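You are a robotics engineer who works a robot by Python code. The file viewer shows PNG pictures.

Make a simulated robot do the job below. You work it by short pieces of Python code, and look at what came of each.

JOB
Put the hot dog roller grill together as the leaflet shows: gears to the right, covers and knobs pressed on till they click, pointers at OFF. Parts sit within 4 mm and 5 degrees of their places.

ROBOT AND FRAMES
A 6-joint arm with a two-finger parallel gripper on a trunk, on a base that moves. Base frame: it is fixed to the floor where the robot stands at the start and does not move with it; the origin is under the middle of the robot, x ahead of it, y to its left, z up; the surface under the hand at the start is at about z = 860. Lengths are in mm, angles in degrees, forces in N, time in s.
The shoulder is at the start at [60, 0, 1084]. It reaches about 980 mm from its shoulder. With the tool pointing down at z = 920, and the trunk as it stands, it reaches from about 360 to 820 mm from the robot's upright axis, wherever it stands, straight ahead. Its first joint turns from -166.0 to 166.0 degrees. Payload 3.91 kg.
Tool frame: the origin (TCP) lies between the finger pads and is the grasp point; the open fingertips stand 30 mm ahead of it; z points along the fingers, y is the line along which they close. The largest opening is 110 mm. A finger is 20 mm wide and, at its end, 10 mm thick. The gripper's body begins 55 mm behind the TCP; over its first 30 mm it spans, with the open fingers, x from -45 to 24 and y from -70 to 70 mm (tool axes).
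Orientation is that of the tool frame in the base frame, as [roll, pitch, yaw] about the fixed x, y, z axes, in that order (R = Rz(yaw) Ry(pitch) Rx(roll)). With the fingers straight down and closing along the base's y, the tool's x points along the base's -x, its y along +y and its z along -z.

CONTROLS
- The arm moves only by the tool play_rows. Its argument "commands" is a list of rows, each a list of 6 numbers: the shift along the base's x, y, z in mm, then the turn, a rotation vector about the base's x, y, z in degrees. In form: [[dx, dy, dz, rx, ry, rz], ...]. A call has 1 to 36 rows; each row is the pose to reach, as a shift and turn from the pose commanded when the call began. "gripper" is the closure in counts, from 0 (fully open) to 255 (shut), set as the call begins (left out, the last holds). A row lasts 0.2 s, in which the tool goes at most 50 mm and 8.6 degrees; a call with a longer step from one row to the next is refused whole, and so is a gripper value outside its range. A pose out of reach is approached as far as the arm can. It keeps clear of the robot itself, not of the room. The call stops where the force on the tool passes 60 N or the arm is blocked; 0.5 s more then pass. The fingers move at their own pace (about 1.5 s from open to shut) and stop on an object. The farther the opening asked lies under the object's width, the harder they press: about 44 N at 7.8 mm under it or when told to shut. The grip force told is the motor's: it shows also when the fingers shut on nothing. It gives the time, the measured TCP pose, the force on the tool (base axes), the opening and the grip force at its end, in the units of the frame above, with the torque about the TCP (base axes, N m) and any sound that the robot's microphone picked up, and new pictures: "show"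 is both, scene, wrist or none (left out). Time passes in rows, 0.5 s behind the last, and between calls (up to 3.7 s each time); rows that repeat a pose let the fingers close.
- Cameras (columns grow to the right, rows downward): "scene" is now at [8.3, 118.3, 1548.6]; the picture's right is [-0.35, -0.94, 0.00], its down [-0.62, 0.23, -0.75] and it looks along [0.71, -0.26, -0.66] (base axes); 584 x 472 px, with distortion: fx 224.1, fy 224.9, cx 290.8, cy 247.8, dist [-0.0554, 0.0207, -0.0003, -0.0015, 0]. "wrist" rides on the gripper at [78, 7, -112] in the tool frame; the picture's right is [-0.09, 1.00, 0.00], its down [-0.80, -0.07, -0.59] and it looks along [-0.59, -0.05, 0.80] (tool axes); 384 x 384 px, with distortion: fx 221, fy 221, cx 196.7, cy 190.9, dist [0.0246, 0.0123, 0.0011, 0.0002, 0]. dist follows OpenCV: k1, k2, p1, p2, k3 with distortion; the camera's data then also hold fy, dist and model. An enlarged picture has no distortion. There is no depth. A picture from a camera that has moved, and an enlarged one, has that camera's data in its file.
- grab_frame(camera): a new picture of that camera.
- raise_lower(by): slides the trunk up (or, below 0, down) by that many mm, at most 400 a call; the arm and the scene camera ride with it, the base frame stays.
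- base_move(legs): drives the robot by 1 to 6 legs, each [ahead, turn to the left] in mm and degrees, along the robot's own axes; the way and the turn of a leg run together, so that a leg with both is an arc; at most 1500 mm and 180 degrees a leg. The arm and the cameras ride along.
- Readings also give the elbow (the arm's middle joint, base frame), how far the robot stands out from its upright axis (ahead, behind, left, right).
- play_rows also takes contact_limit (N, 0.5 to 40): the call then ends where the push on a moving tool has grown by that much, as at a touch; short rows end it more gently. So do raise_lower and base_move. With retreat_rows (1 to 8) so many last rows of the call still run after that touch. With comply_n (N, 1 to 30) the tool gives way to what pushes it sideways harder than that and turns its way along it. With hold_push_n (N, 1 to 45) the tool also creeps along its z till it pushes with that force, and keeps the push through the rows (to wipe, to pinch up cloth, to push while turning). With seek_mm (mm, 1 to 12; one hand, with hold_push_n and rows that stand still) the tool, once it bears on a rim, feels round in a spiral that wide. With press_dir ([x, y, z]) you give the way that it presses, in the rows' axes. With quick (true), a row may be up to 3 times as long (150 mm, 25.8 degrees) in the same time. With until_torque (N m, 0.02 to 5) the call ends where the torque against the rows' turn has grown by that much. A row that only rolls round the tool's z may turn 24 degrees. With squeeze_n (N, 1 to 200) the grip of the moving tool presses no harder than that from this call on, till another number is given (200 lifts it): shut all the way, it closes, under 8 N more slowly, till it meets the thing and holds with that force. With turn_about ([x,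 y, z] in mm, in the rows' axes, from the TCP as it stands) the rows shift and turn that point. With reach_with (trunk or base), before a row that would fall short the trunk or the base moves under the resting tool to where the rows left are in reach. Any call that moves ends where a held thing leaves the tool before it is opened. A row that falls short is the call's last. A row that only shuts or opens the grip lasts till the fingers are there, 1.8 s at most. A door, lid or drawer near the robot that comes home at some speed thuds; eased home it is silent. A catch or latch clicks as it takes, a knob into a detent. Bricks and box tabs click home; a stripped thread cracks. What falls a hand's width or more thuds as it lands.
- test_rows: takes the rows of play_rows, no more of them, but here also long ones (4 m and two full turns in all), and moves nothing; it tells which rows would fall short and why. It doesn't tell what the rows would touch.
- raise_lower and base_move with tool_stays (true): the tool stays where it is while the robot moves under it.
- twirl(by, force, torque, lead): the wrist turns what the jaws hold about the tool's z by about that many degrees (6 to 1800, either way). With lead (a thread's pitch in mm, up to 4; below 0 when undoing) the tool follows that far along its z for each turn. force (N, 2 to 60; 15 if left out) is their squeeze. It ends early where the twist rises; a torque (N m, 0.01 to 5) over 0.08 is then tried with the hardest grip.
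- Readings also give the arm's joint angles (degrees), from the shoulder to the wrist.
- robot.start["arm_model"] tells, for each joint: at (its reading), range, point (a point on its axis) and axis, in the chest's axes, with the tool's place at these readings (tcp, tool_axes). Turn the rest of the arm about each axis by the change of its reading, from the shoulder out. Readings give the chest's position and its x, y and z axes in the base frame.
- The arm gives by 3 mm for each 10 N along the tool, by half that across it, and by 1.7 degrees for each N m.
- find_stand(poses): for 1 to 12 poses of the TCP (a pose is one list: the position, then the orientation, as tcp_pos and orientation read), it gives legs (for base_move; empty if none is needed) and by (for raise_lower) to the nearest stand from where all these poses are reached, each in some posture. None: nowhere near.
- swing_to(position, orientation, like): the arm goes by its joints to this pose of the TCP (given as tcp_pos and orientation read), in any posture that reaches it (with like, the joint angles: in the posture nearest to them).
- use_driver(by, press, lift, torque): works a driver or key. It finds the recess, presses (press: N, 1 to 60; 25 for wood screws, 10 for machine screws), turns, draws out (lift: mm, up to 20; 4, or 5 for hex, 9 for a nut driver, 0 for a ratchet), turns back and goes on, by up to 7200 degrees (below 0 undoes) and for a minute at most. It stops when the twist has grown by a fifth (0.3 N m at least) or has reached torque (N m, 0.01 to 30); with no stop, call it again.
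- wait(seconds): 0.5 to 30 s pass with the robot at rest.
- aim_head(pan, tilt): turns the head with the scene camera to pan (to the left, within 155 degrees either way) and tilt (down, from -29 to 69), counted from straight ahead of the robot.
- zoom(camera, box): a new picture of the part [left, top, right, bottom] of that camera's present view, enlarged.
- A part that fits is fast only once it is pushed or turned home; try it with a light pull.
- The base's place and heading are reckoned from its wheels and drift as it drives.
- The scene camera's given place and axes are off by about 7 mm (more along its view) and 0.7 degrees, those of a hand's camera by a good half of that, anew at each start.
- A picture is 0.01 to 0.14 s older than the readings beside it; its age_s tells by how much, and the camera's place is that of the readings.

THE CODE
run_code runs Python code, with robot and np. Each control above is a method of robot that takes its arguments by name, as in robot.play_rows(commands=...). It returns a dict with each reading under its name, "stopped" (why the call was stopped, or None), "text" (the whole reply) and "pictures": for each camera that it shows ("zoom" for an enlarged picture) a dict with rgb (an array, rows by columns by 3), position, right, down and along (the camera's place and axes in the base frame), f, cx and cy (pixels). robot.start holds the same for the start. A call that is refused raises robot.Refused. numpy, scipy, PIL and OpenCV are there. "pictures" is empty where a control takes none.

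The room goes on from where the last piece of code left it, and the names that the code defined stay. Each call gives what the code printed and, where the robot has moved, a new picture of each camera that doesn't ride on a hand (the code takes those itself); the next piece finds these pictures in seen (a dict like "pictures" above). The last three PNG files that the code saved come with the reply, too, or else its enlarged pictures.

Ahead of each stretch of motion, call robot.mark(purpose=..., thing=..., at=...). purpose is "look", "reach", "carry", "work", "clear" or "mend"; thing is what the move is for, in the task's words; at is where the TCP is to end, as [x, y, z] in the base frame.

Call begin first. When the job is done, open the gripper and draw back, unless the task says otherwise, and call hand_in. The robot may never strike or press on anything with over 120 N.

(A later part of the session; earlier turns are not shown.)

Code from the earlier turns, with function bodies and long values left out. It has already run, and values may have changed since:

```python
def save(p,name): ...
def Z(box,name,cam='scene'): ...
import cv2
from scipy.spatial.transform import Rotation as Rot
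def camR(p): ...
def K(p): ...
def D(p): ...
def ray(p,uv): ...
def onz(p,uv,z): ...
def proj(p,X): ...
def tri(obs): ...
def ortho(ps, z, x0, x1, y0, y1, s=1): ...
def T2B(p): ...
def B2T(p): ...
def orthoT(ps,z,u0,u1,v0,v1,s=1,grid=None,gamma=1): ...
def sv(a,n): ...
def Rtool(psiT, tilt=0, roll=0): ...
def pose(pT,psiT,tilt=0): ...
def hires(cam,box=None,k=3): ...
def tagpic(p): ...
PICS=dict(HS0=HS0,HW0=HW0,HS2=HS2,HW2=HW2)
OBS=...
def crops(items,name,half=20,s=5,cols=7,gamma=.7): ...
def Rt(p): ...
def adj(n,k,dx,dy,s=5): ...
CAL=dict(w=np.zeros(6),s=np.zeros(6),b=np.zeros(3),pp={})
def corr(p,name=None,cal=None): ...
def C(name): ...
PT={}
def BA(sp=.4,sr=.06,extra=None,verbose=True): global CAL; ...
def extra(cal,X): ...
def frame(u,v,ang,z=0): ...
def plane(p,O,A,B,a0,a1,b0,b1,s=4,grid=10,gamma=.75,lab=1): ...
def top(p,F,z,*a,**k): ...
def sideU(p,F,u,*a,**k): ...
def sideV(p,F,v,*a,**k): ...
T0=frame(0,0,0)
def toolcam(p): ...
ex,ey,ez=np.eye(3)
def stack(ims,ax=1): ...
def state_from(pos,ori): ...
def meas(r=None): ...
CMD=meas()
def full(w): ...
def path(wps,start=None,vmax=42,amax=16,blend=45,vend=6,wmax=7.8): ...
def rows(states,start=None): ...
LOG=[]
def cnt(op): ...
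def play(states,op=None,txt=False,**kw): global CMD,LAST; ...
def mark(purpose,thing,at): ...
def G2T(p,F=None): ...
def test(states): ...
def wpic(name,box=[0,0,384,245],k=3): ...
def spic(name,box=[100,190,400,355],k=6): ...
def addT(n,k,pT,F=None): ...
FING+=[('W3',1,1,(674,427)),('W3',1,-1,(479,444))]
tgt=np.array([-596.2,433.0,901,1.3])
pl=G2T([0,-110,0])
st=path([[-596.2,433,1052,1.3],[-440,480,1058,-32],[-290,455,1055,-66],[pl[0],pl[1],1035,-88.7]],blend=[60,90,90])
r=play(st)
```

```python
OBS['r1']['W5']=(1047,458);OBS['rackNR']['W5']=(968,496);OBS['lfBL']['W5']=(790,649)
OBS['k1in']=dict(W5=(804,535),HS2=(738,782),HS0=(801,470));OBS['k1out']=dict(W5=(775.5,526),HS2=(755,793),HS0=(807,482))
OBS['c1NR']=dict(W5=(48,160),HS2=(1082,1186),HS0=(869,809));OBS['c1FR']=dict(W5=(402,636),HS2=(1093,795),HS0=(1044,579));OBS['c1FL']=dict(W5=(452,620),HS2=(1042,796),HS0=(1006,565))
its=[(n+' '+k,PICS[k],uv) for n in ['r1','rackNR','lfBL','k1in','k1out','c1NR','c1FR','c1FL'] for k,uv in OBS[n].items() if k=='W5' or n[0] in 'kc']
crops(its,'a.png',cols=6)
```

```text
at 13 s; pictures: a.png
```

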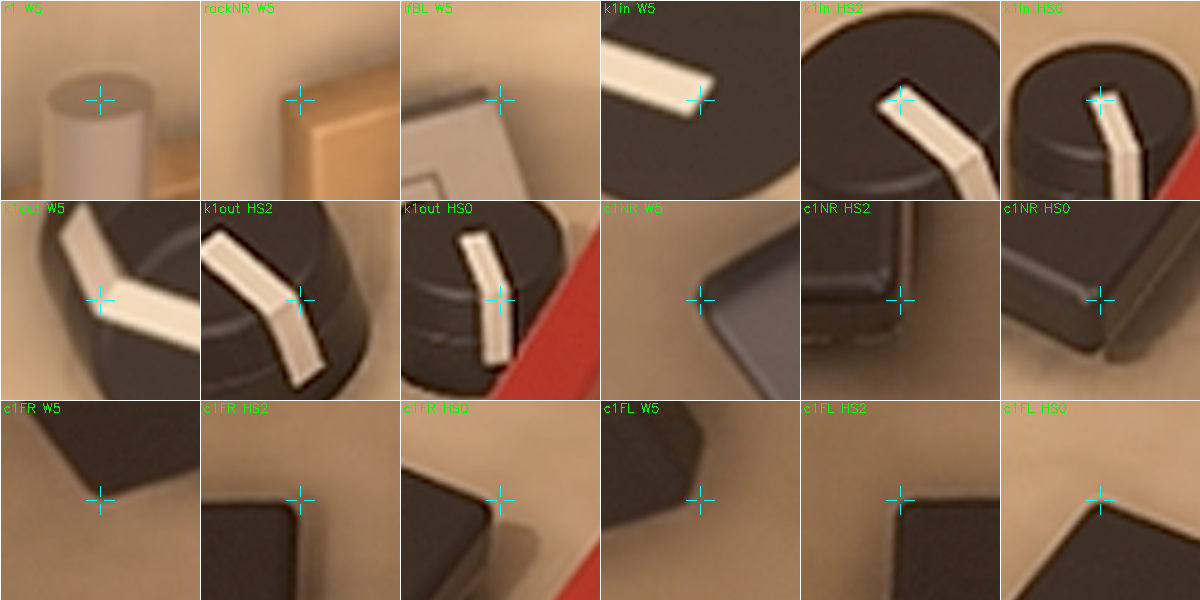

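```python
for a in [('r1','W5',0,-3),('rackNR','W5',13,28),('lfBL','W5',-10,2),('k1in','W5',4,-2),('k1in','HS2',-9,-7),('k1in','HS0',3,-7),('k1out','W5',6,-4),('k1out','HS2',-17,5),('k1out','HS0',-4,-8),('c1NR','W5',-3,-6),('c1NR','HS2',-11,-3),('c1NR','HS0',-8,-3),('c1FR','W5',0,2),('c1FR','HS2',-4,1),('c1FR','HS0',-4,6),('c1FL','W5',-5,2),('c1FL','HS2',-3,0),('c1FL','HS0',-2,-2)]: adj(*a)
Ws=[p for p in PICS.values() if p['cam']=='wrist']
MOUNT_P=np.mean([(p['position']-p['tcp'])@Rt(p) for p in Ws],0);MOUNT_R=Rot.from_matrix([Rt(p).T@camR(p) for p in Ws]).mean().as_matrix();print(MOUNT_P)
FING+=[('W5',1,0,(574.5,435.5))]
BA(sp=.6,sr=.15,extra=extra);print(extra(CAL,None))
sv(stack([top(C('W5'),T0,PT['tabR'][2],-600,-520,390,480,s=7,gamma=.5,grid=5,lab=2),top(C('S5b'),T0,PT['tabR'][2],-600,-520,390,480,s=7,gamma=.5,grid=5,lab=2)]),'a.png')
```

```text
[  78.53    7.15 -110.91]
w [-0.57 -0.8  14.99  0.18 -0.02 -0.03] [0.61 0.58 1.13 0.17 0.18 0.18]
s [-5.33  1.24 -7.34  0.    0.14 -0.18] [2.52 2.7  2.34 0.25 0.25 0.26]
b [-0.94 -3.29  0.57] [1.75 2.25 0.18] cost 22.560862302973305 99
HS0 [-0.18  0.36  0.03 -0.01 -0.01  0.01]
HS2 [ 0.05 -0.2  -0.03 -0.01  0.04 -0.01]
HW0 [ 0.04 -0.1   0.12  0.01 -0.07  0.01]
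HW2 [-0.3  -0.32 -0.3  -0.11  0.13 -0.06]
W3 [-0.33  0.01  0.09 -0.03  0.03 -0.01]
W4 [ 0.49  0.29  0.01  0.03 -0.05  0.04]
W5 [ 0.14  0.07  0.07  0.04 -0.02  0.03]
LBL [-313.16  625.67  965.29] [1.57 1.64 1.98] {'HS0': 0.3, 'HS2': 0.1, 'HW0': 0.2}
LFL [-307.53  376.1   966.16] [1.46 1.48 2.47] {'HS0': 0.3, 'HS2': 0.3}
RBR [-47.62 631.32 965.88] [2.09 2.2  2.43] {'HS2': 0.4, 'HW0': 0.3}
RFR [-41.99 382.27 966.19] [1.86 2.   1.94] {'HS2': 0.0, 'HW0': 0.0}
deckFL [-306.03  324.99  916.16] [1.17 1.35 2.05] {'HS0': 0.9, 'HS2': 0.2, 'HW0': 0.5}
railBL [-239.7   622.66  923.22] [1.63 1.81 2.2 ] {'HS0': 1.5, 'HS2': 0.5, 'HW0': 1.3}
railBR [-120.57  624.92  924.04] [1.87 2.06 2.35] {'HS0': 0.8, 'HS2': 0.6, 'HW0': 0.7}
railFL [-234.33  382.51  923.1 ] [1.39 1.54 2.01] {'HS0': 0.8, 'HW0': 0.6}
railFR [-115.58  385.06  922.78] [1.66 1.85 2.02] {'HS0': 0.2, 'HW0': 0.2}
O1 [-265.18  348.83  918.1 ] [1.25 1.45 1.98] {'HS0': 0.4, 'HS2': 0.5, 'HW0': 0.4}
O2 [-155.17  351.4   918.05] [1.53 1.78 1.99] {'HS0': 0.1, 'HW0': 0.0}
shaftL [-229.42  349.86  928.71] [1.37 1.57 1.98] {'HS0': 0.8, 'HW0': 0.6}
shaftR [-119.33  352.16  929.15] [1.63 1.86 1.96] {'HS0': 0.2, 'HW0': 0.2}
gBot [-452.54  339.4   864.4 ] [1.19 1.07 2.49] {'HS0': 1.3, 'HS2': 0.3, 'HW0': 1.0}
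gN [-452.75  339.9   978.47] [1.72 1.05 2.61] {'HS0': 0.2, 'HS2': 0.1}
gF [-500.6   545.28  980.02] [2.5  1.55 2.8 ] {'HS0': 0.2, 'HS2': 0.1}
lfTL [-569.91  840.15 1123.7 ] [5.1  3.47 3.07] {'HS0': 0.8, 'HS2': 0.7}
lfBL [-565.56  689.34  865.7 ] [1.85 1.65 2.34] {'HS0': 0.2, 'HS2': 0.4, 'W5': 0.3}
r1 [-692.39  588.    889.39] [1.31 1.01 1.83] {'HS0': 0.5, 'HS2': 0.9, 'HW2': 0.9, 'W5': 0.3}
r2 [-739.46  589.54  888.14] [1.46 1.07 1.95] {'HS0': 0.8, 'HS2': 0.5, 'HW2': 0.8}
r3 [-785.69  587.38  890.39] [1.63 1.12 2.02] {'HS0': 0.4, 'HS2': 0.3, 'HW2': 0.4}
r4 [-833.08  587.7   889.88] [1.9  1.22 2.28] {'HS0': 0.2, 'HW2': 0.1}
r5 [-878.99  588.35  889.59] [2.19 1.34 2.41] {'HS0': 0.1, 'HW2': 0.1}
r6 [-925.02  586.63  892.75] [2.55 1.51 2.56] {'HS0': 0.9, 'HW2': 0.7}
rackNR [-669.65  618.16  866.74] [1.37 1.12 1.91] {'HS0': 0.2, 'HS2': 0.1, 'HW2': 0.1, 'W5': 0.3}
rackFR [-670.15  807.29  867.11] [2.2  1.93 2.41] {'HS0': 0.5, 'HS2': 0.2, 'HW2': 0.2}
trFR [-593.99  530.42  873.59] [0.98 0.95 1.66] {'HS0': 0.7, 'HS2': 0.8, 'W3': 0.5, 'HW2': 0.9}
trFL [-822.3   525.53  872.48] [1.64 1.15 2.2 ] {'HS0': 0.1, 'HW2': 0.1}
trNL [-817.39  328.91  873.42] [1.38 1.13 2.09] {'HS0': 0.5, 'HW2': 0.4}
k2in [-619.79  786.3   881.88] [1.88 1.81 2.17] {'HS0': 0.1, 'HS2': 0.1, 'HW2': 0.0}
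tabR [-595.93  433.09  893.08] [0.78 0.83 1.8 ] {'HS0': 0.3, 'HS2': 0.5, 'W3': 0.7, 'W4': 0.6}
tabL [-816.35  426.98  893.62] [1.36 1.07 2.04] {'HS0': 0.2, 'HW2': 0.1}
k1in [-585.51  597.56  881.96] [1.59 1.29 2.27] {'W5': 0.1, 'HS2': 0.2, 'HS0': 0.2}
k1out [-573.41  586.83  882.26] [1.46 1.25 2.19] {'W5': 0.1, 'HS2': 0.2, 'HS0': 0.2}
c1NR [-356.56  342.43  877.97] [1.07 1.17 1.58] {'W5': 0.1, 'HS2': 0.9, 'HS0': 1.0}
c1FR [-361.99  590.57  877.93] [1.21 1.41 1.78] {'W5': 0.1, 'HS2': 0.2, 'HS0': 0.2}
c1FL [-393.5   589.42  878.4 ] [1.16 1.38 1.8 ] {'W5': 0.3, 'HS2': 0.4, 'HS0': 0.5}
[-0.61  0.14 -0.74  0.19  0.25 -0.15  0.58  0.38 -0.8   0.36  0.5  -0.    0.14  0.19]
at 13 s; pictures: a.png
```

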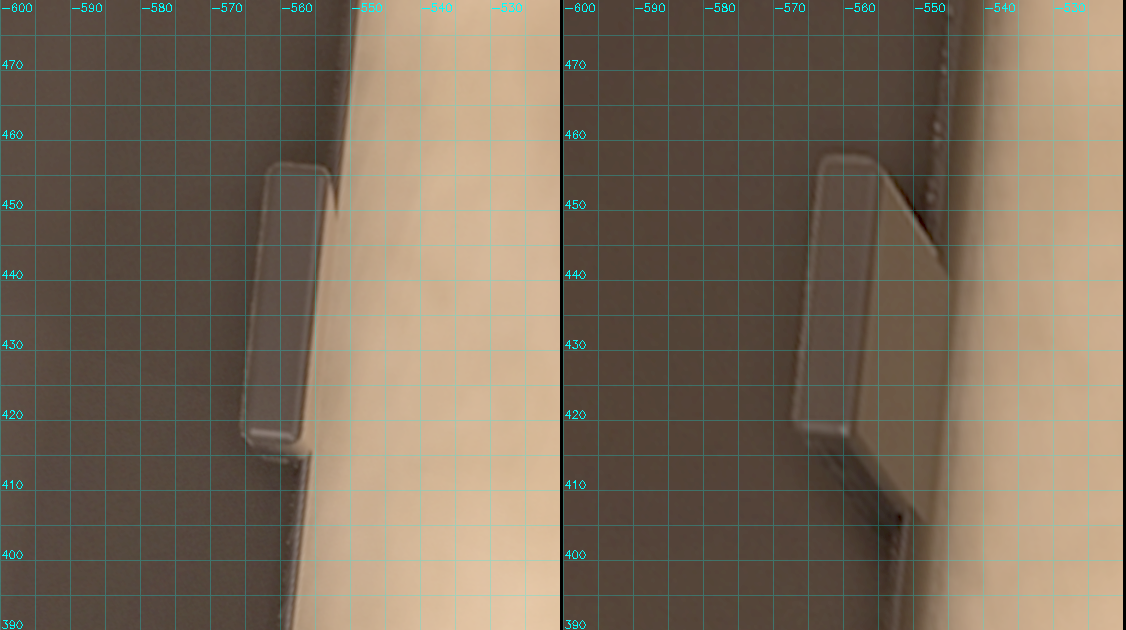

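```python
c=C('S5b');p=PICS['S5b']
for uv in [(718,432),(765,350)]: print((onz(c,uv,p['tcp'][2]+55)-p['tcp'])@Rt(p))
mark('mend','drip tray',[-779,460.3,896])
r=play(path([[-779,460.3,1030,-6],[-779,460.3,940,-6]],blend=80),op=36)
save(wpic('W6'),'a.png')
def toolview(p,zt,x0,x1,y0,y1,s=8,grid=5,**k):
    # top view in tool frame: right = -y, up = -x (look direction); labels are (right, ahead)
    return plane(toolcam(p),ez*zt,-ey,-ex,x0,x1,y0,y1,s=s,grid=grid,**k)
sv(toolview(PICS['W6'],meas()[2]-893.3,-50,50,-60,60,s=7,gamma=.5,lab=2),'b.png')
```

```text
[ 21.33 -54.4  -54.93]
[-25.92 -52.95 -55.09]
n 11 t 15.3 at [-779.85  462.07  939.5    -6.     -0.1     0.  ] err [-0.85  1.77 -0.5   0.   -0.1   0.  ] F [-0.14  0.48  0.5 ] T [ 0.    0.   -0.04] open 35.9 0.1 q [43.6, 27.5, 0.0, 116.4, 0.1, 36.2, 52.6] stop None
  > joints allow a turn about the tool's z of: [120.0, -220.0]
mount [  79.05    6.43 -112.86] [-27.57 -30.21  91.51]
at 15 s; pictures: scene, a.png, b.png
```

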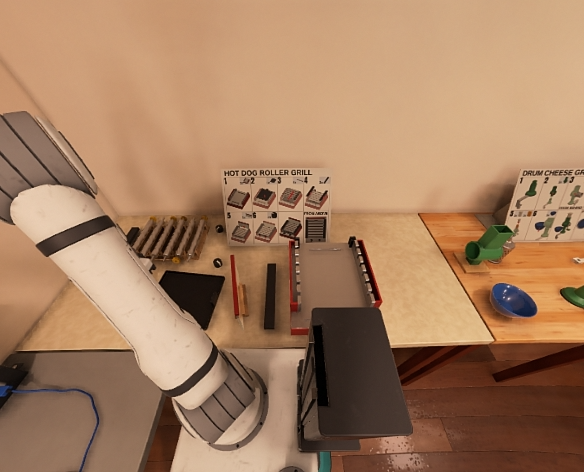

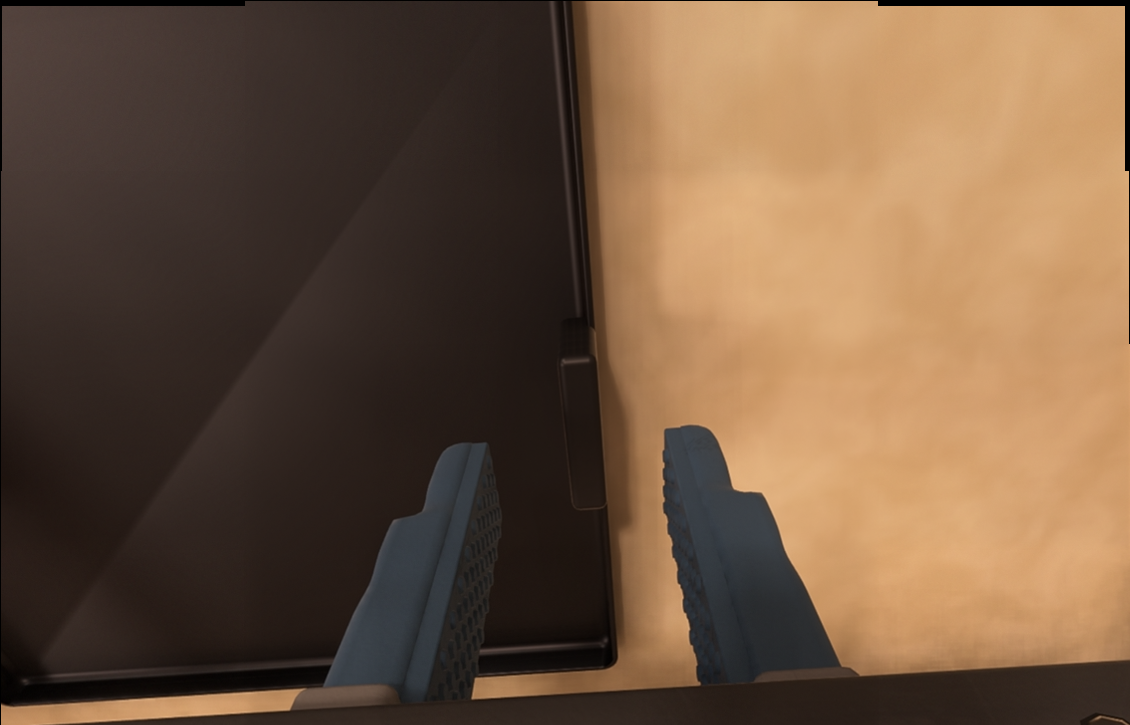

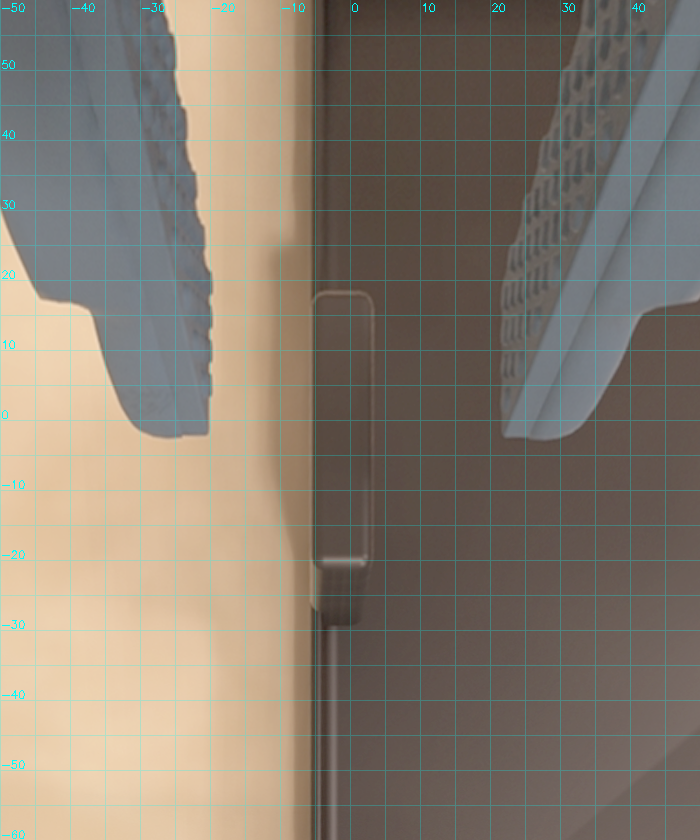

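```python
def tshift(right,ahead,s=None):
    s=CMD if s is None else s;a=np.radians(s[3])
    return np.array([right*np.cos(a)-ahead*np.sin(a),right*np.sin(a)+ahead*np.cos(a),0,0,0,0])
tgt=CMD+tshift(-1.0,-0.8);tgt[2]=896.5
r=play(path([tgt],amax=12))
r=play([CMD],op=0)
a=wpic('W7')
up=CMD+[0,0,15,0,0,0]
r=play(path([up],amax=4,vend=3))
b=wpic('W8')
sv(stack([a['rgb'],b['rgb']],0),'a.png');save(spic('S8',[130,235,240,340]),'b.png')
```

```text
n 4 t 16.4 at [-780.96  460.77  897.2    -6.     -0.1     0.  ] err [-0.88  1.17  0.7   0.   -0.1   0.  ] F [-0.16 -0.38 -0.2 ] T [ 0.04 -0.02  0.01] open 35.9 0.1 q [43.4, 32.5, 0.0, 116.9, 0.1, 30.6, 52.7] stop None
  > joints allow a turn about the tool's z of: [120.0, -220.0]
n 1 t 17.1 at [-780.75  461.37  897.1    -6.     -0.1     0.  ] err [-0.68  1.77  0.6   0.   -0.1   0.  ] F [0.66 0.38 1.9 ] T [-0.01  0.06  0.02] open 8.7 44.5 q [43.4, 32.5, 0.0, 116.9, 0.1, 30.7, 52.7] stop None
  > mean force: [-0.14, 0.05, 0.55]
  > joints allow a turn about the tool's z of: [120.0, -220.0]
mount [  78.44    7.24 -111.26] [-27.66 -30.21  91.52]
n 4 t 18.6 at [-779.42  459.99  912.4    -6.      0.1    -0.2 ] err [ 0.66  0.38  0.9   0.    0.1  -0.2 ] F [ 0.56  0.58 -2.4 ] T [ 0.03  0.23 -0.01] open 8.7 43.7 q [43.4, 30.8, 0.0, 116.7, -0.2, 32.6, 53.0] stop None
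  > joints allow a turn about the tool's z of: [120.0, -220.0]
mount [  76.08    8.58 -111.16] [-27.57 -30.08  91.55]
at 19 s; pictures: scene, a.png, b.png
```

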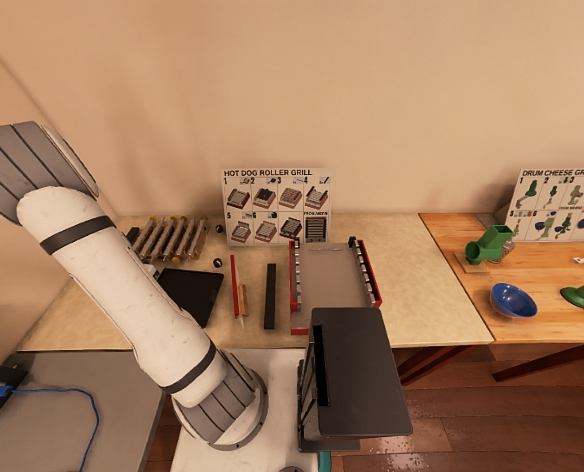

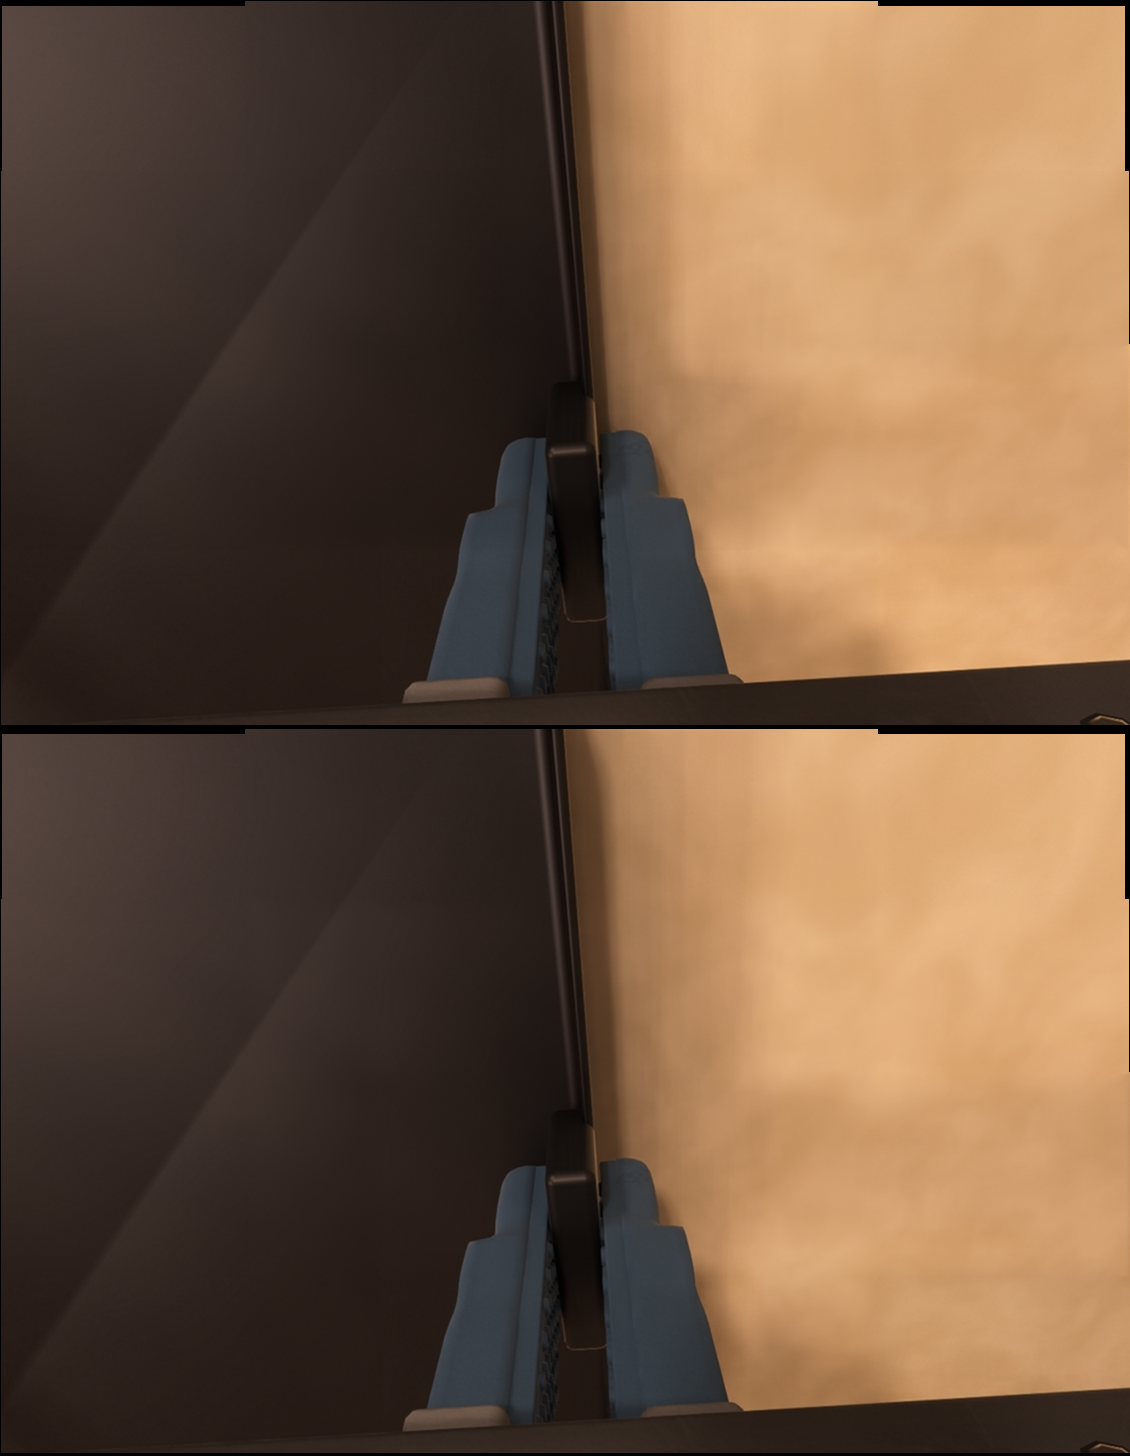

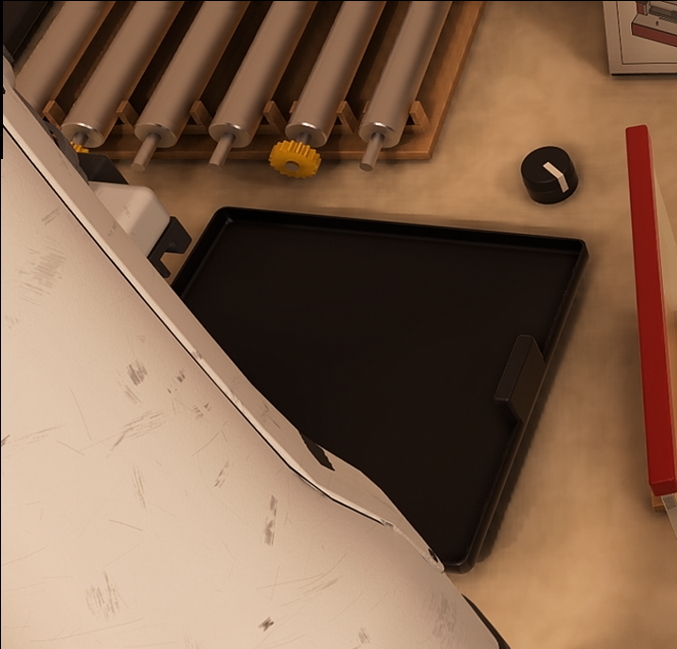

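```python
def shift(a,b,box):
    g=lambda p:cv2.cvtColor(p['rgb'],cv2.COLOR_RGB2GRAY).astype(np.float32)
    x0,y0,x1,y1=box;m=25
    R=cv2.matchTemplate(g(b)[y0-m:y1+m,x0-m:x1+m],g(a)[y0:y1,x0:x1],cv2.TM_CCOEFF_NORMED);_,v,_,l=cv2.minMaxLoc(R);return l[0]-m,l[1]-m,round(v,2)
print(shift(PICS['W7'],PICS['W8'],(550,435,595,470)))
G=frame(np.mean([PT[k][0] for k in('LBL','LFL','RBR','RFR')]),np.mean([PT[k][1] for k in('LBL','LFL','RBR','RFR')]),1.28)
pl=G2T([0,110,0]);print(pl)
mark('carry','drip tray',[pl[0],pl[1],953])
c0=(CMD+tshift(110,0))[:3]
def ease(n,r=.25):
    t=(np.arange(n)+.5)/n;v=np.minimum(1,np.minimum(t,1-t)/r);return np.cumsum(v)/v.sum()
st=[]
for e in ease(20):
    psi=-6-36*e**1.3;s=np.array([c0[0]+10*e**2,c0[1]+15*e**2,c0[2]+(1038-c0[2])*e,psi,0,0]);st.append(s+tshift(-110,0,s))
r=play(st)
b=wpic('W9');print(shift(PICS['W7'],b,(550,435,595,470)));save(b,'a.png');save(spic('S9',[110,200,260,340]),'b.png')
```

```text
(0, 0, 1.0)
[-180.03  613.81    0.  ]
n 20 t 23.0 at [-743.28  538.19 1037.7   -41.9     0.      0.1 ] err [-0.85  1.47 -0.3   0.1   0.    0.1 ] F [-0.18 -0.24 -2.1 ] T [0.19 0.22 0.  ] open 8.7 44.3 q [52.9, 22.1, 0.0, 106.0, 0.2, 51.8, 79.2] stop None
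  > joints allow a turn about the tool's z of: [90.0, -250.0]
mount [  78.9     6.18 -110.49] [-27.52 -30.1   91.52]
(-1, 1, 0.88)
at 23 s; pictures: scene, a.png, b.png
```

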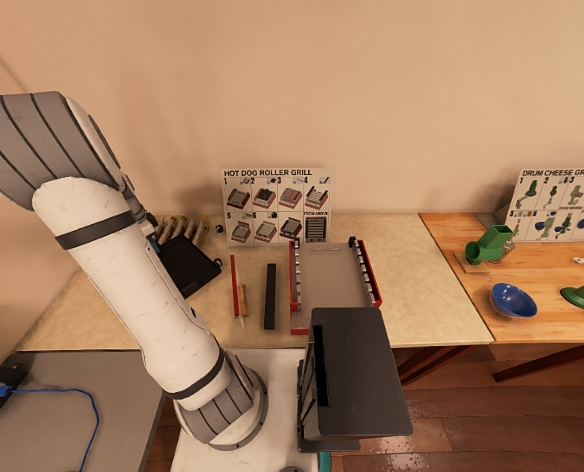

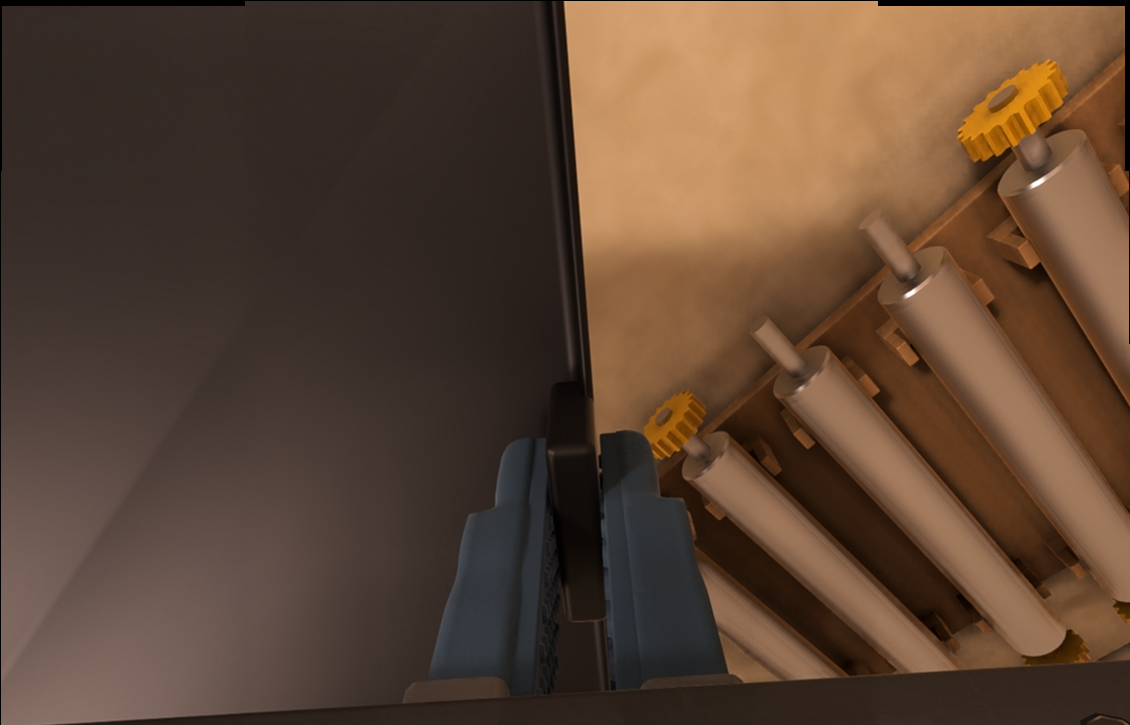

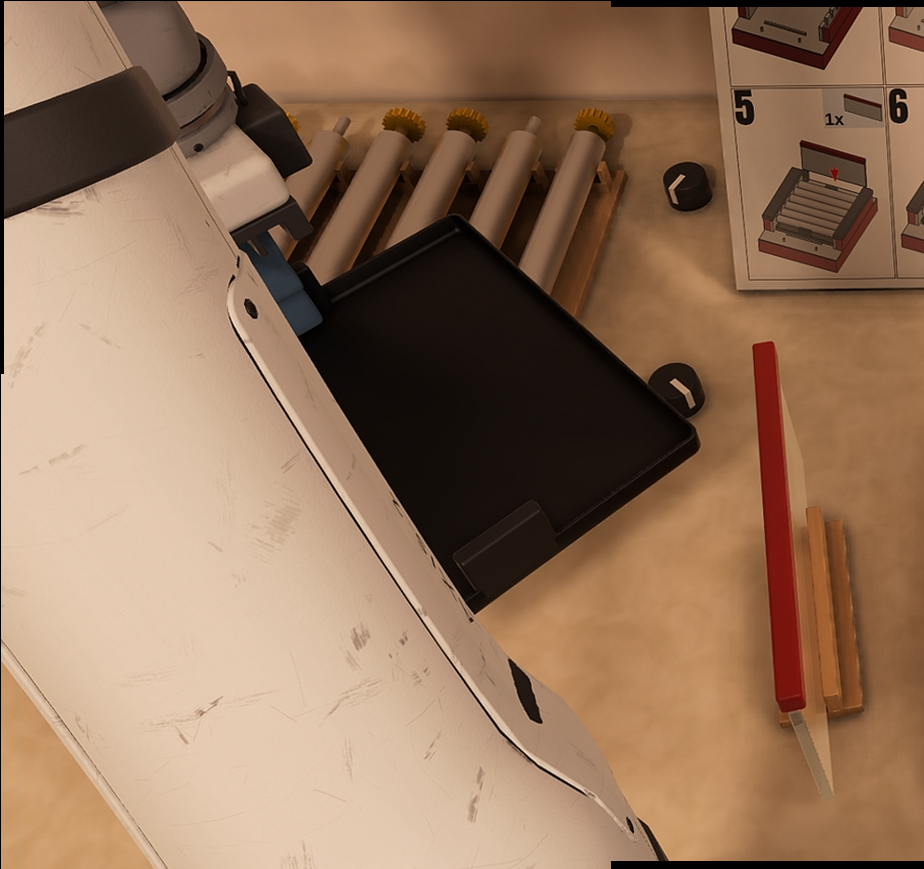

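```python
c0=(CMD+tshift(110,0))[:3];c1=G2T([0,0,1016]);p0=CMD[3]
st=[]
for e in ease(36,.15):
    s=np.r_[c0+(c1-c0)*e,p0+(-88.7-p0)*e,0,0];t=np.clip((e-.65)/.35,0,1);s[2]=c0[2]+(c1[2]-c0[2])*t*t;st.append(s+tshift(-110,0,s))
r=play(st)
b=wpic('W10');print(shift(PICS['W7'],b,(550,435,595,470)));save(b,'a.png');save(spic('S10',[270,190,400,330]),'b.png')
```

```text
n 36 t 30.4 at [-180.3   615.81 1016.2   -88.4     0.1    -0.2 ] err [-0.23  2.    0.2   0.3   0.1  -0.2 ] F [ 0.1  1.3 -1.5] T [ 0.26 -0.01  0.  ] open 8.7 43.8 q [118.8, 28.7, 0.0, 98.9, -0.1, 52.5, 59.9] stop None
  > joints allow a turn about the tool's z of: [110.0, -230.0]
mount [  78.73    6.7  -111.56] [-27.51 -30.05  91.66]
(0, 0, 0.62)
at 30 s; pictures: scene, a.png, b.png
```

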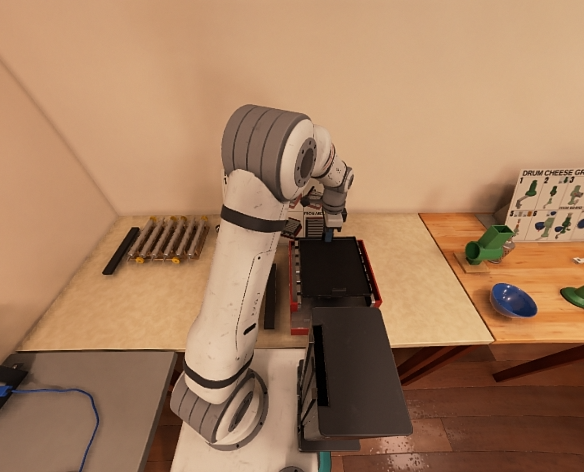

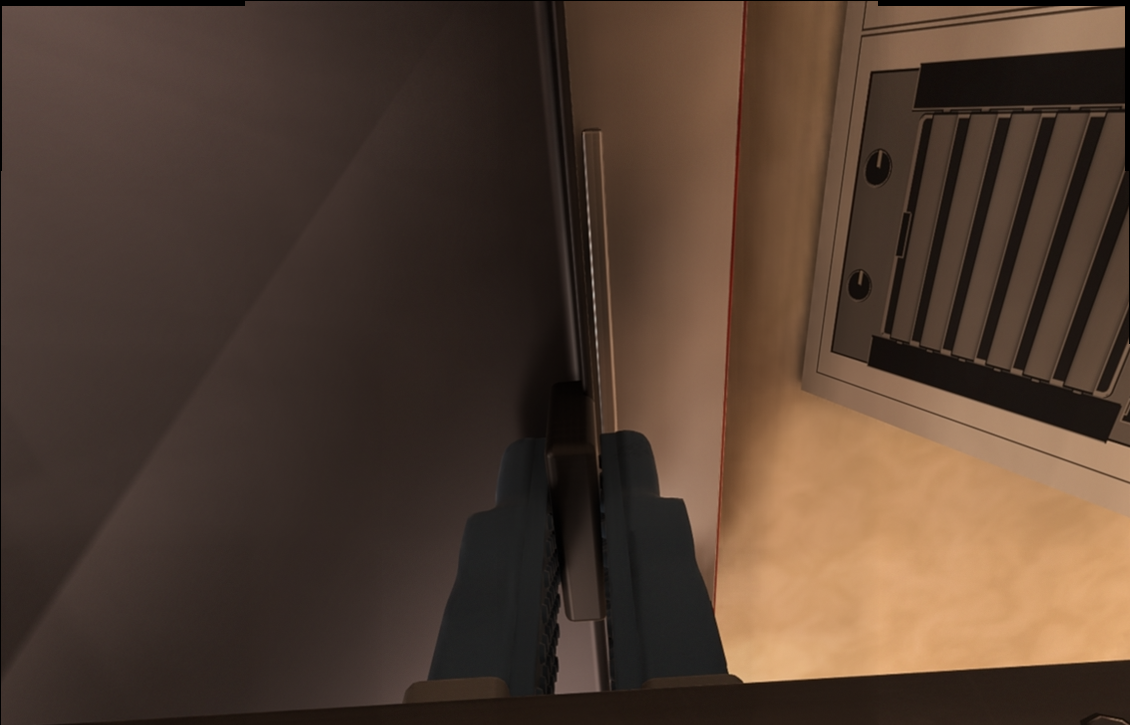

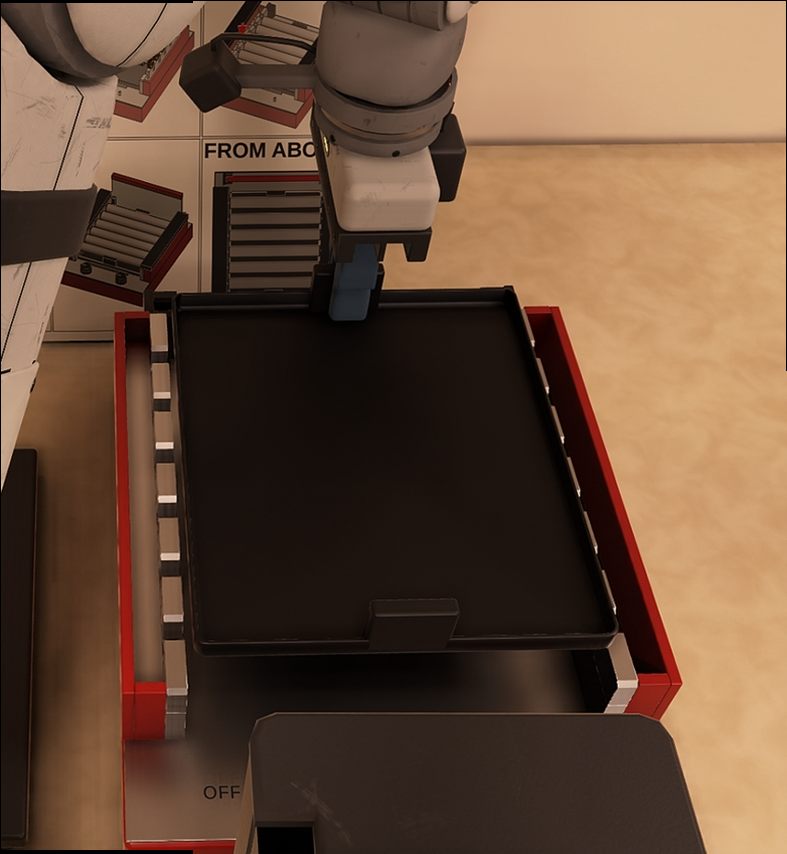

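```python
spic('S10b',[90,200,240,290])
OBS['r2']['W9']=(662.5,417);OBS['r3']['W9']=(761,326);OBS['r4']['W9']=(872,220);OBS['r5']['W9']=(1002.5,98)
OBS['railBL']['W10']=(592,129)
OBS['lk1']=dict(W10=(878,167),HS2=(1303,657),HW0=(370,1002));OBS['lk2']=dict(W10=(860,285),HS2=(1353,656),HW0=(321,963))
OBS['lfBR']=dict(W10=(801,390),HW0=(274,880))
its=[(n+' '+k,PICS[k],uv) for n in OBS for k,uv in OBS[n].items() if k in('W9','W10') or n in('lk1','lk2','lfBR')]
crops(its,'a.png',cols=7)
sv(stack([top(C('S10'),G,992.5,-125,125,-135,135,s=3.4,gamma=.6,lab=2),top(C('W10'),G,923.3,-80,40,95,160,s=5,gamma=.7,grid=5,lab=2)]),'b.png');save(PICS['S10b'],'c.png')
```

```text
at 30 s; pictures: a.png, b.png, c.png
```

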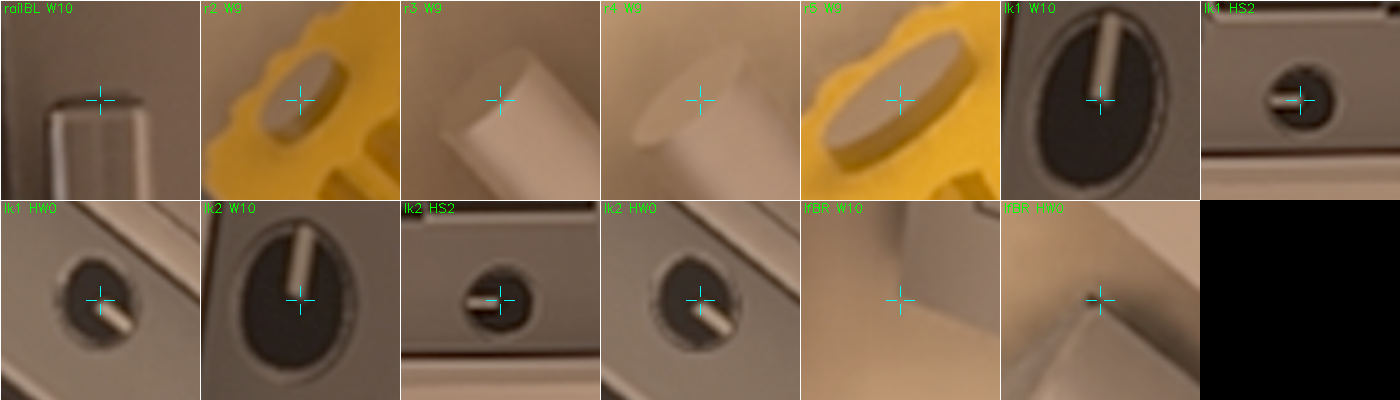

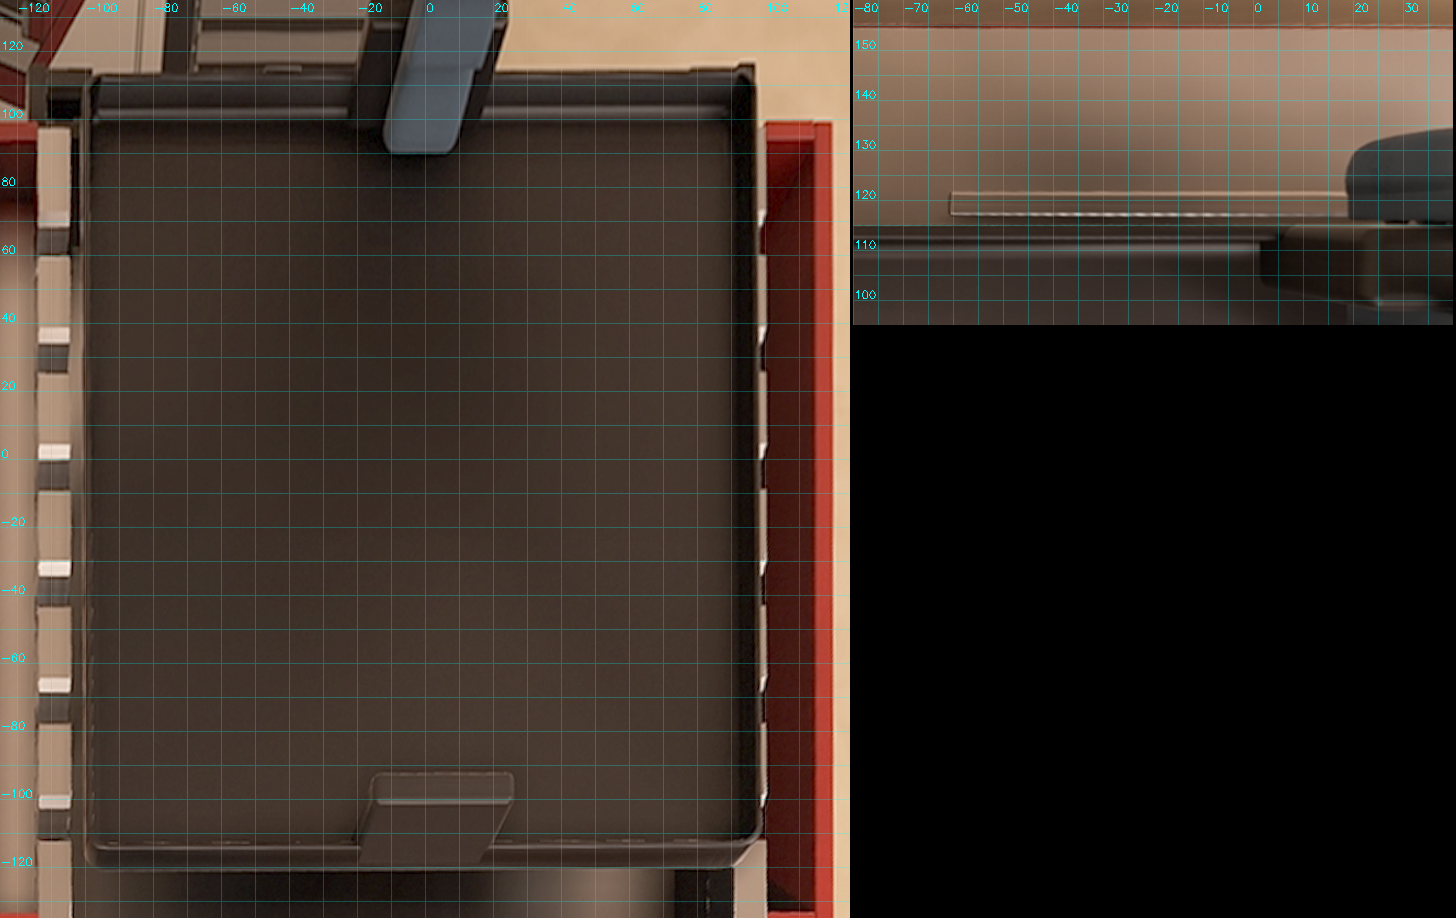

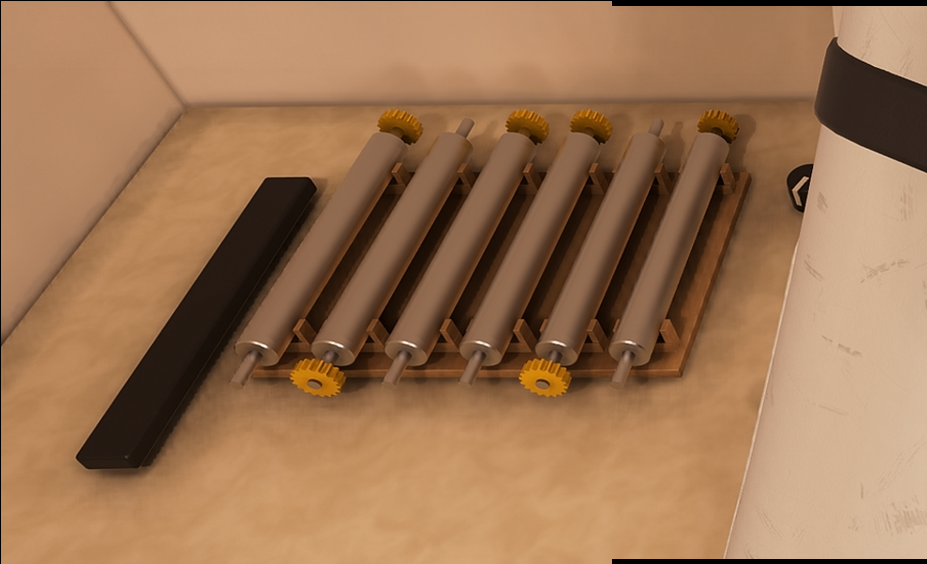

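```python
for a in [('railBL','W10',-2,8),('r2','W9',-3,-6),('r3','W9',-10,-6),('r4','W9',-10,-4),('r5','W9',-5,-8),('lk1','W10',1,-1),('lk1','HS2',0,1),('lk1','HW0',-1,3),('lk2','W10',-3,-5),('lk2','HS2',-2,3),('lk2','HW0',-4,6),('lfBR','W10',0,-2),('lfBR','HW0',-2,2)]: adj(*a)
tgt=CMD+[0.2,-2.0,0,-0.3,0,0]
a=tgt.copy();a[2]=1004;b=tgt.copy();b[2]=950.5
st=[a*0.4+CMD*.6,a]+[a+(b-a)*t for t in np.linspace(0,1,13)[1:]]
r=play(st,contact_limit=4)
b=wpic('W11');print(shift(PICS['W7'],b,(550,435,595,470)));save(b,'a.png');save(spic('S11',[270,190,400,330]),'b.png')
```

```text
n 14 t 33.9 at [-181.22  614.75  957.8   -89.      0.1    -0.3 ] err [-1.35  2.94  7.3   0.    0.1  -0.3 ] F [ 0.44 -1.58 -1.1 ] T [ 0.23 -0.01 -0.04] open 8.7 44.0 q [118.8, 33.3, 0.0, 101.7, -0.1, 45.1, 60.4] stop stopped in row 14: the force on the tool changed by as much as was asked; the commanded pose now lies on the row's line, as far along as the tool got
  > joints allow a turn about the tool's z of: [110.0, -230.0]
  > stopped in row 14: the force on the tool changed by as much as was asked; the commanded pose now lies on the row's line, as far along as the tool got
mount [  78.04    5.34 -110.97] [-27.62 -29.83  91.51]
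(1, 1, 0.59)
at 34 s; pictures: scene, a.png, b.png
```

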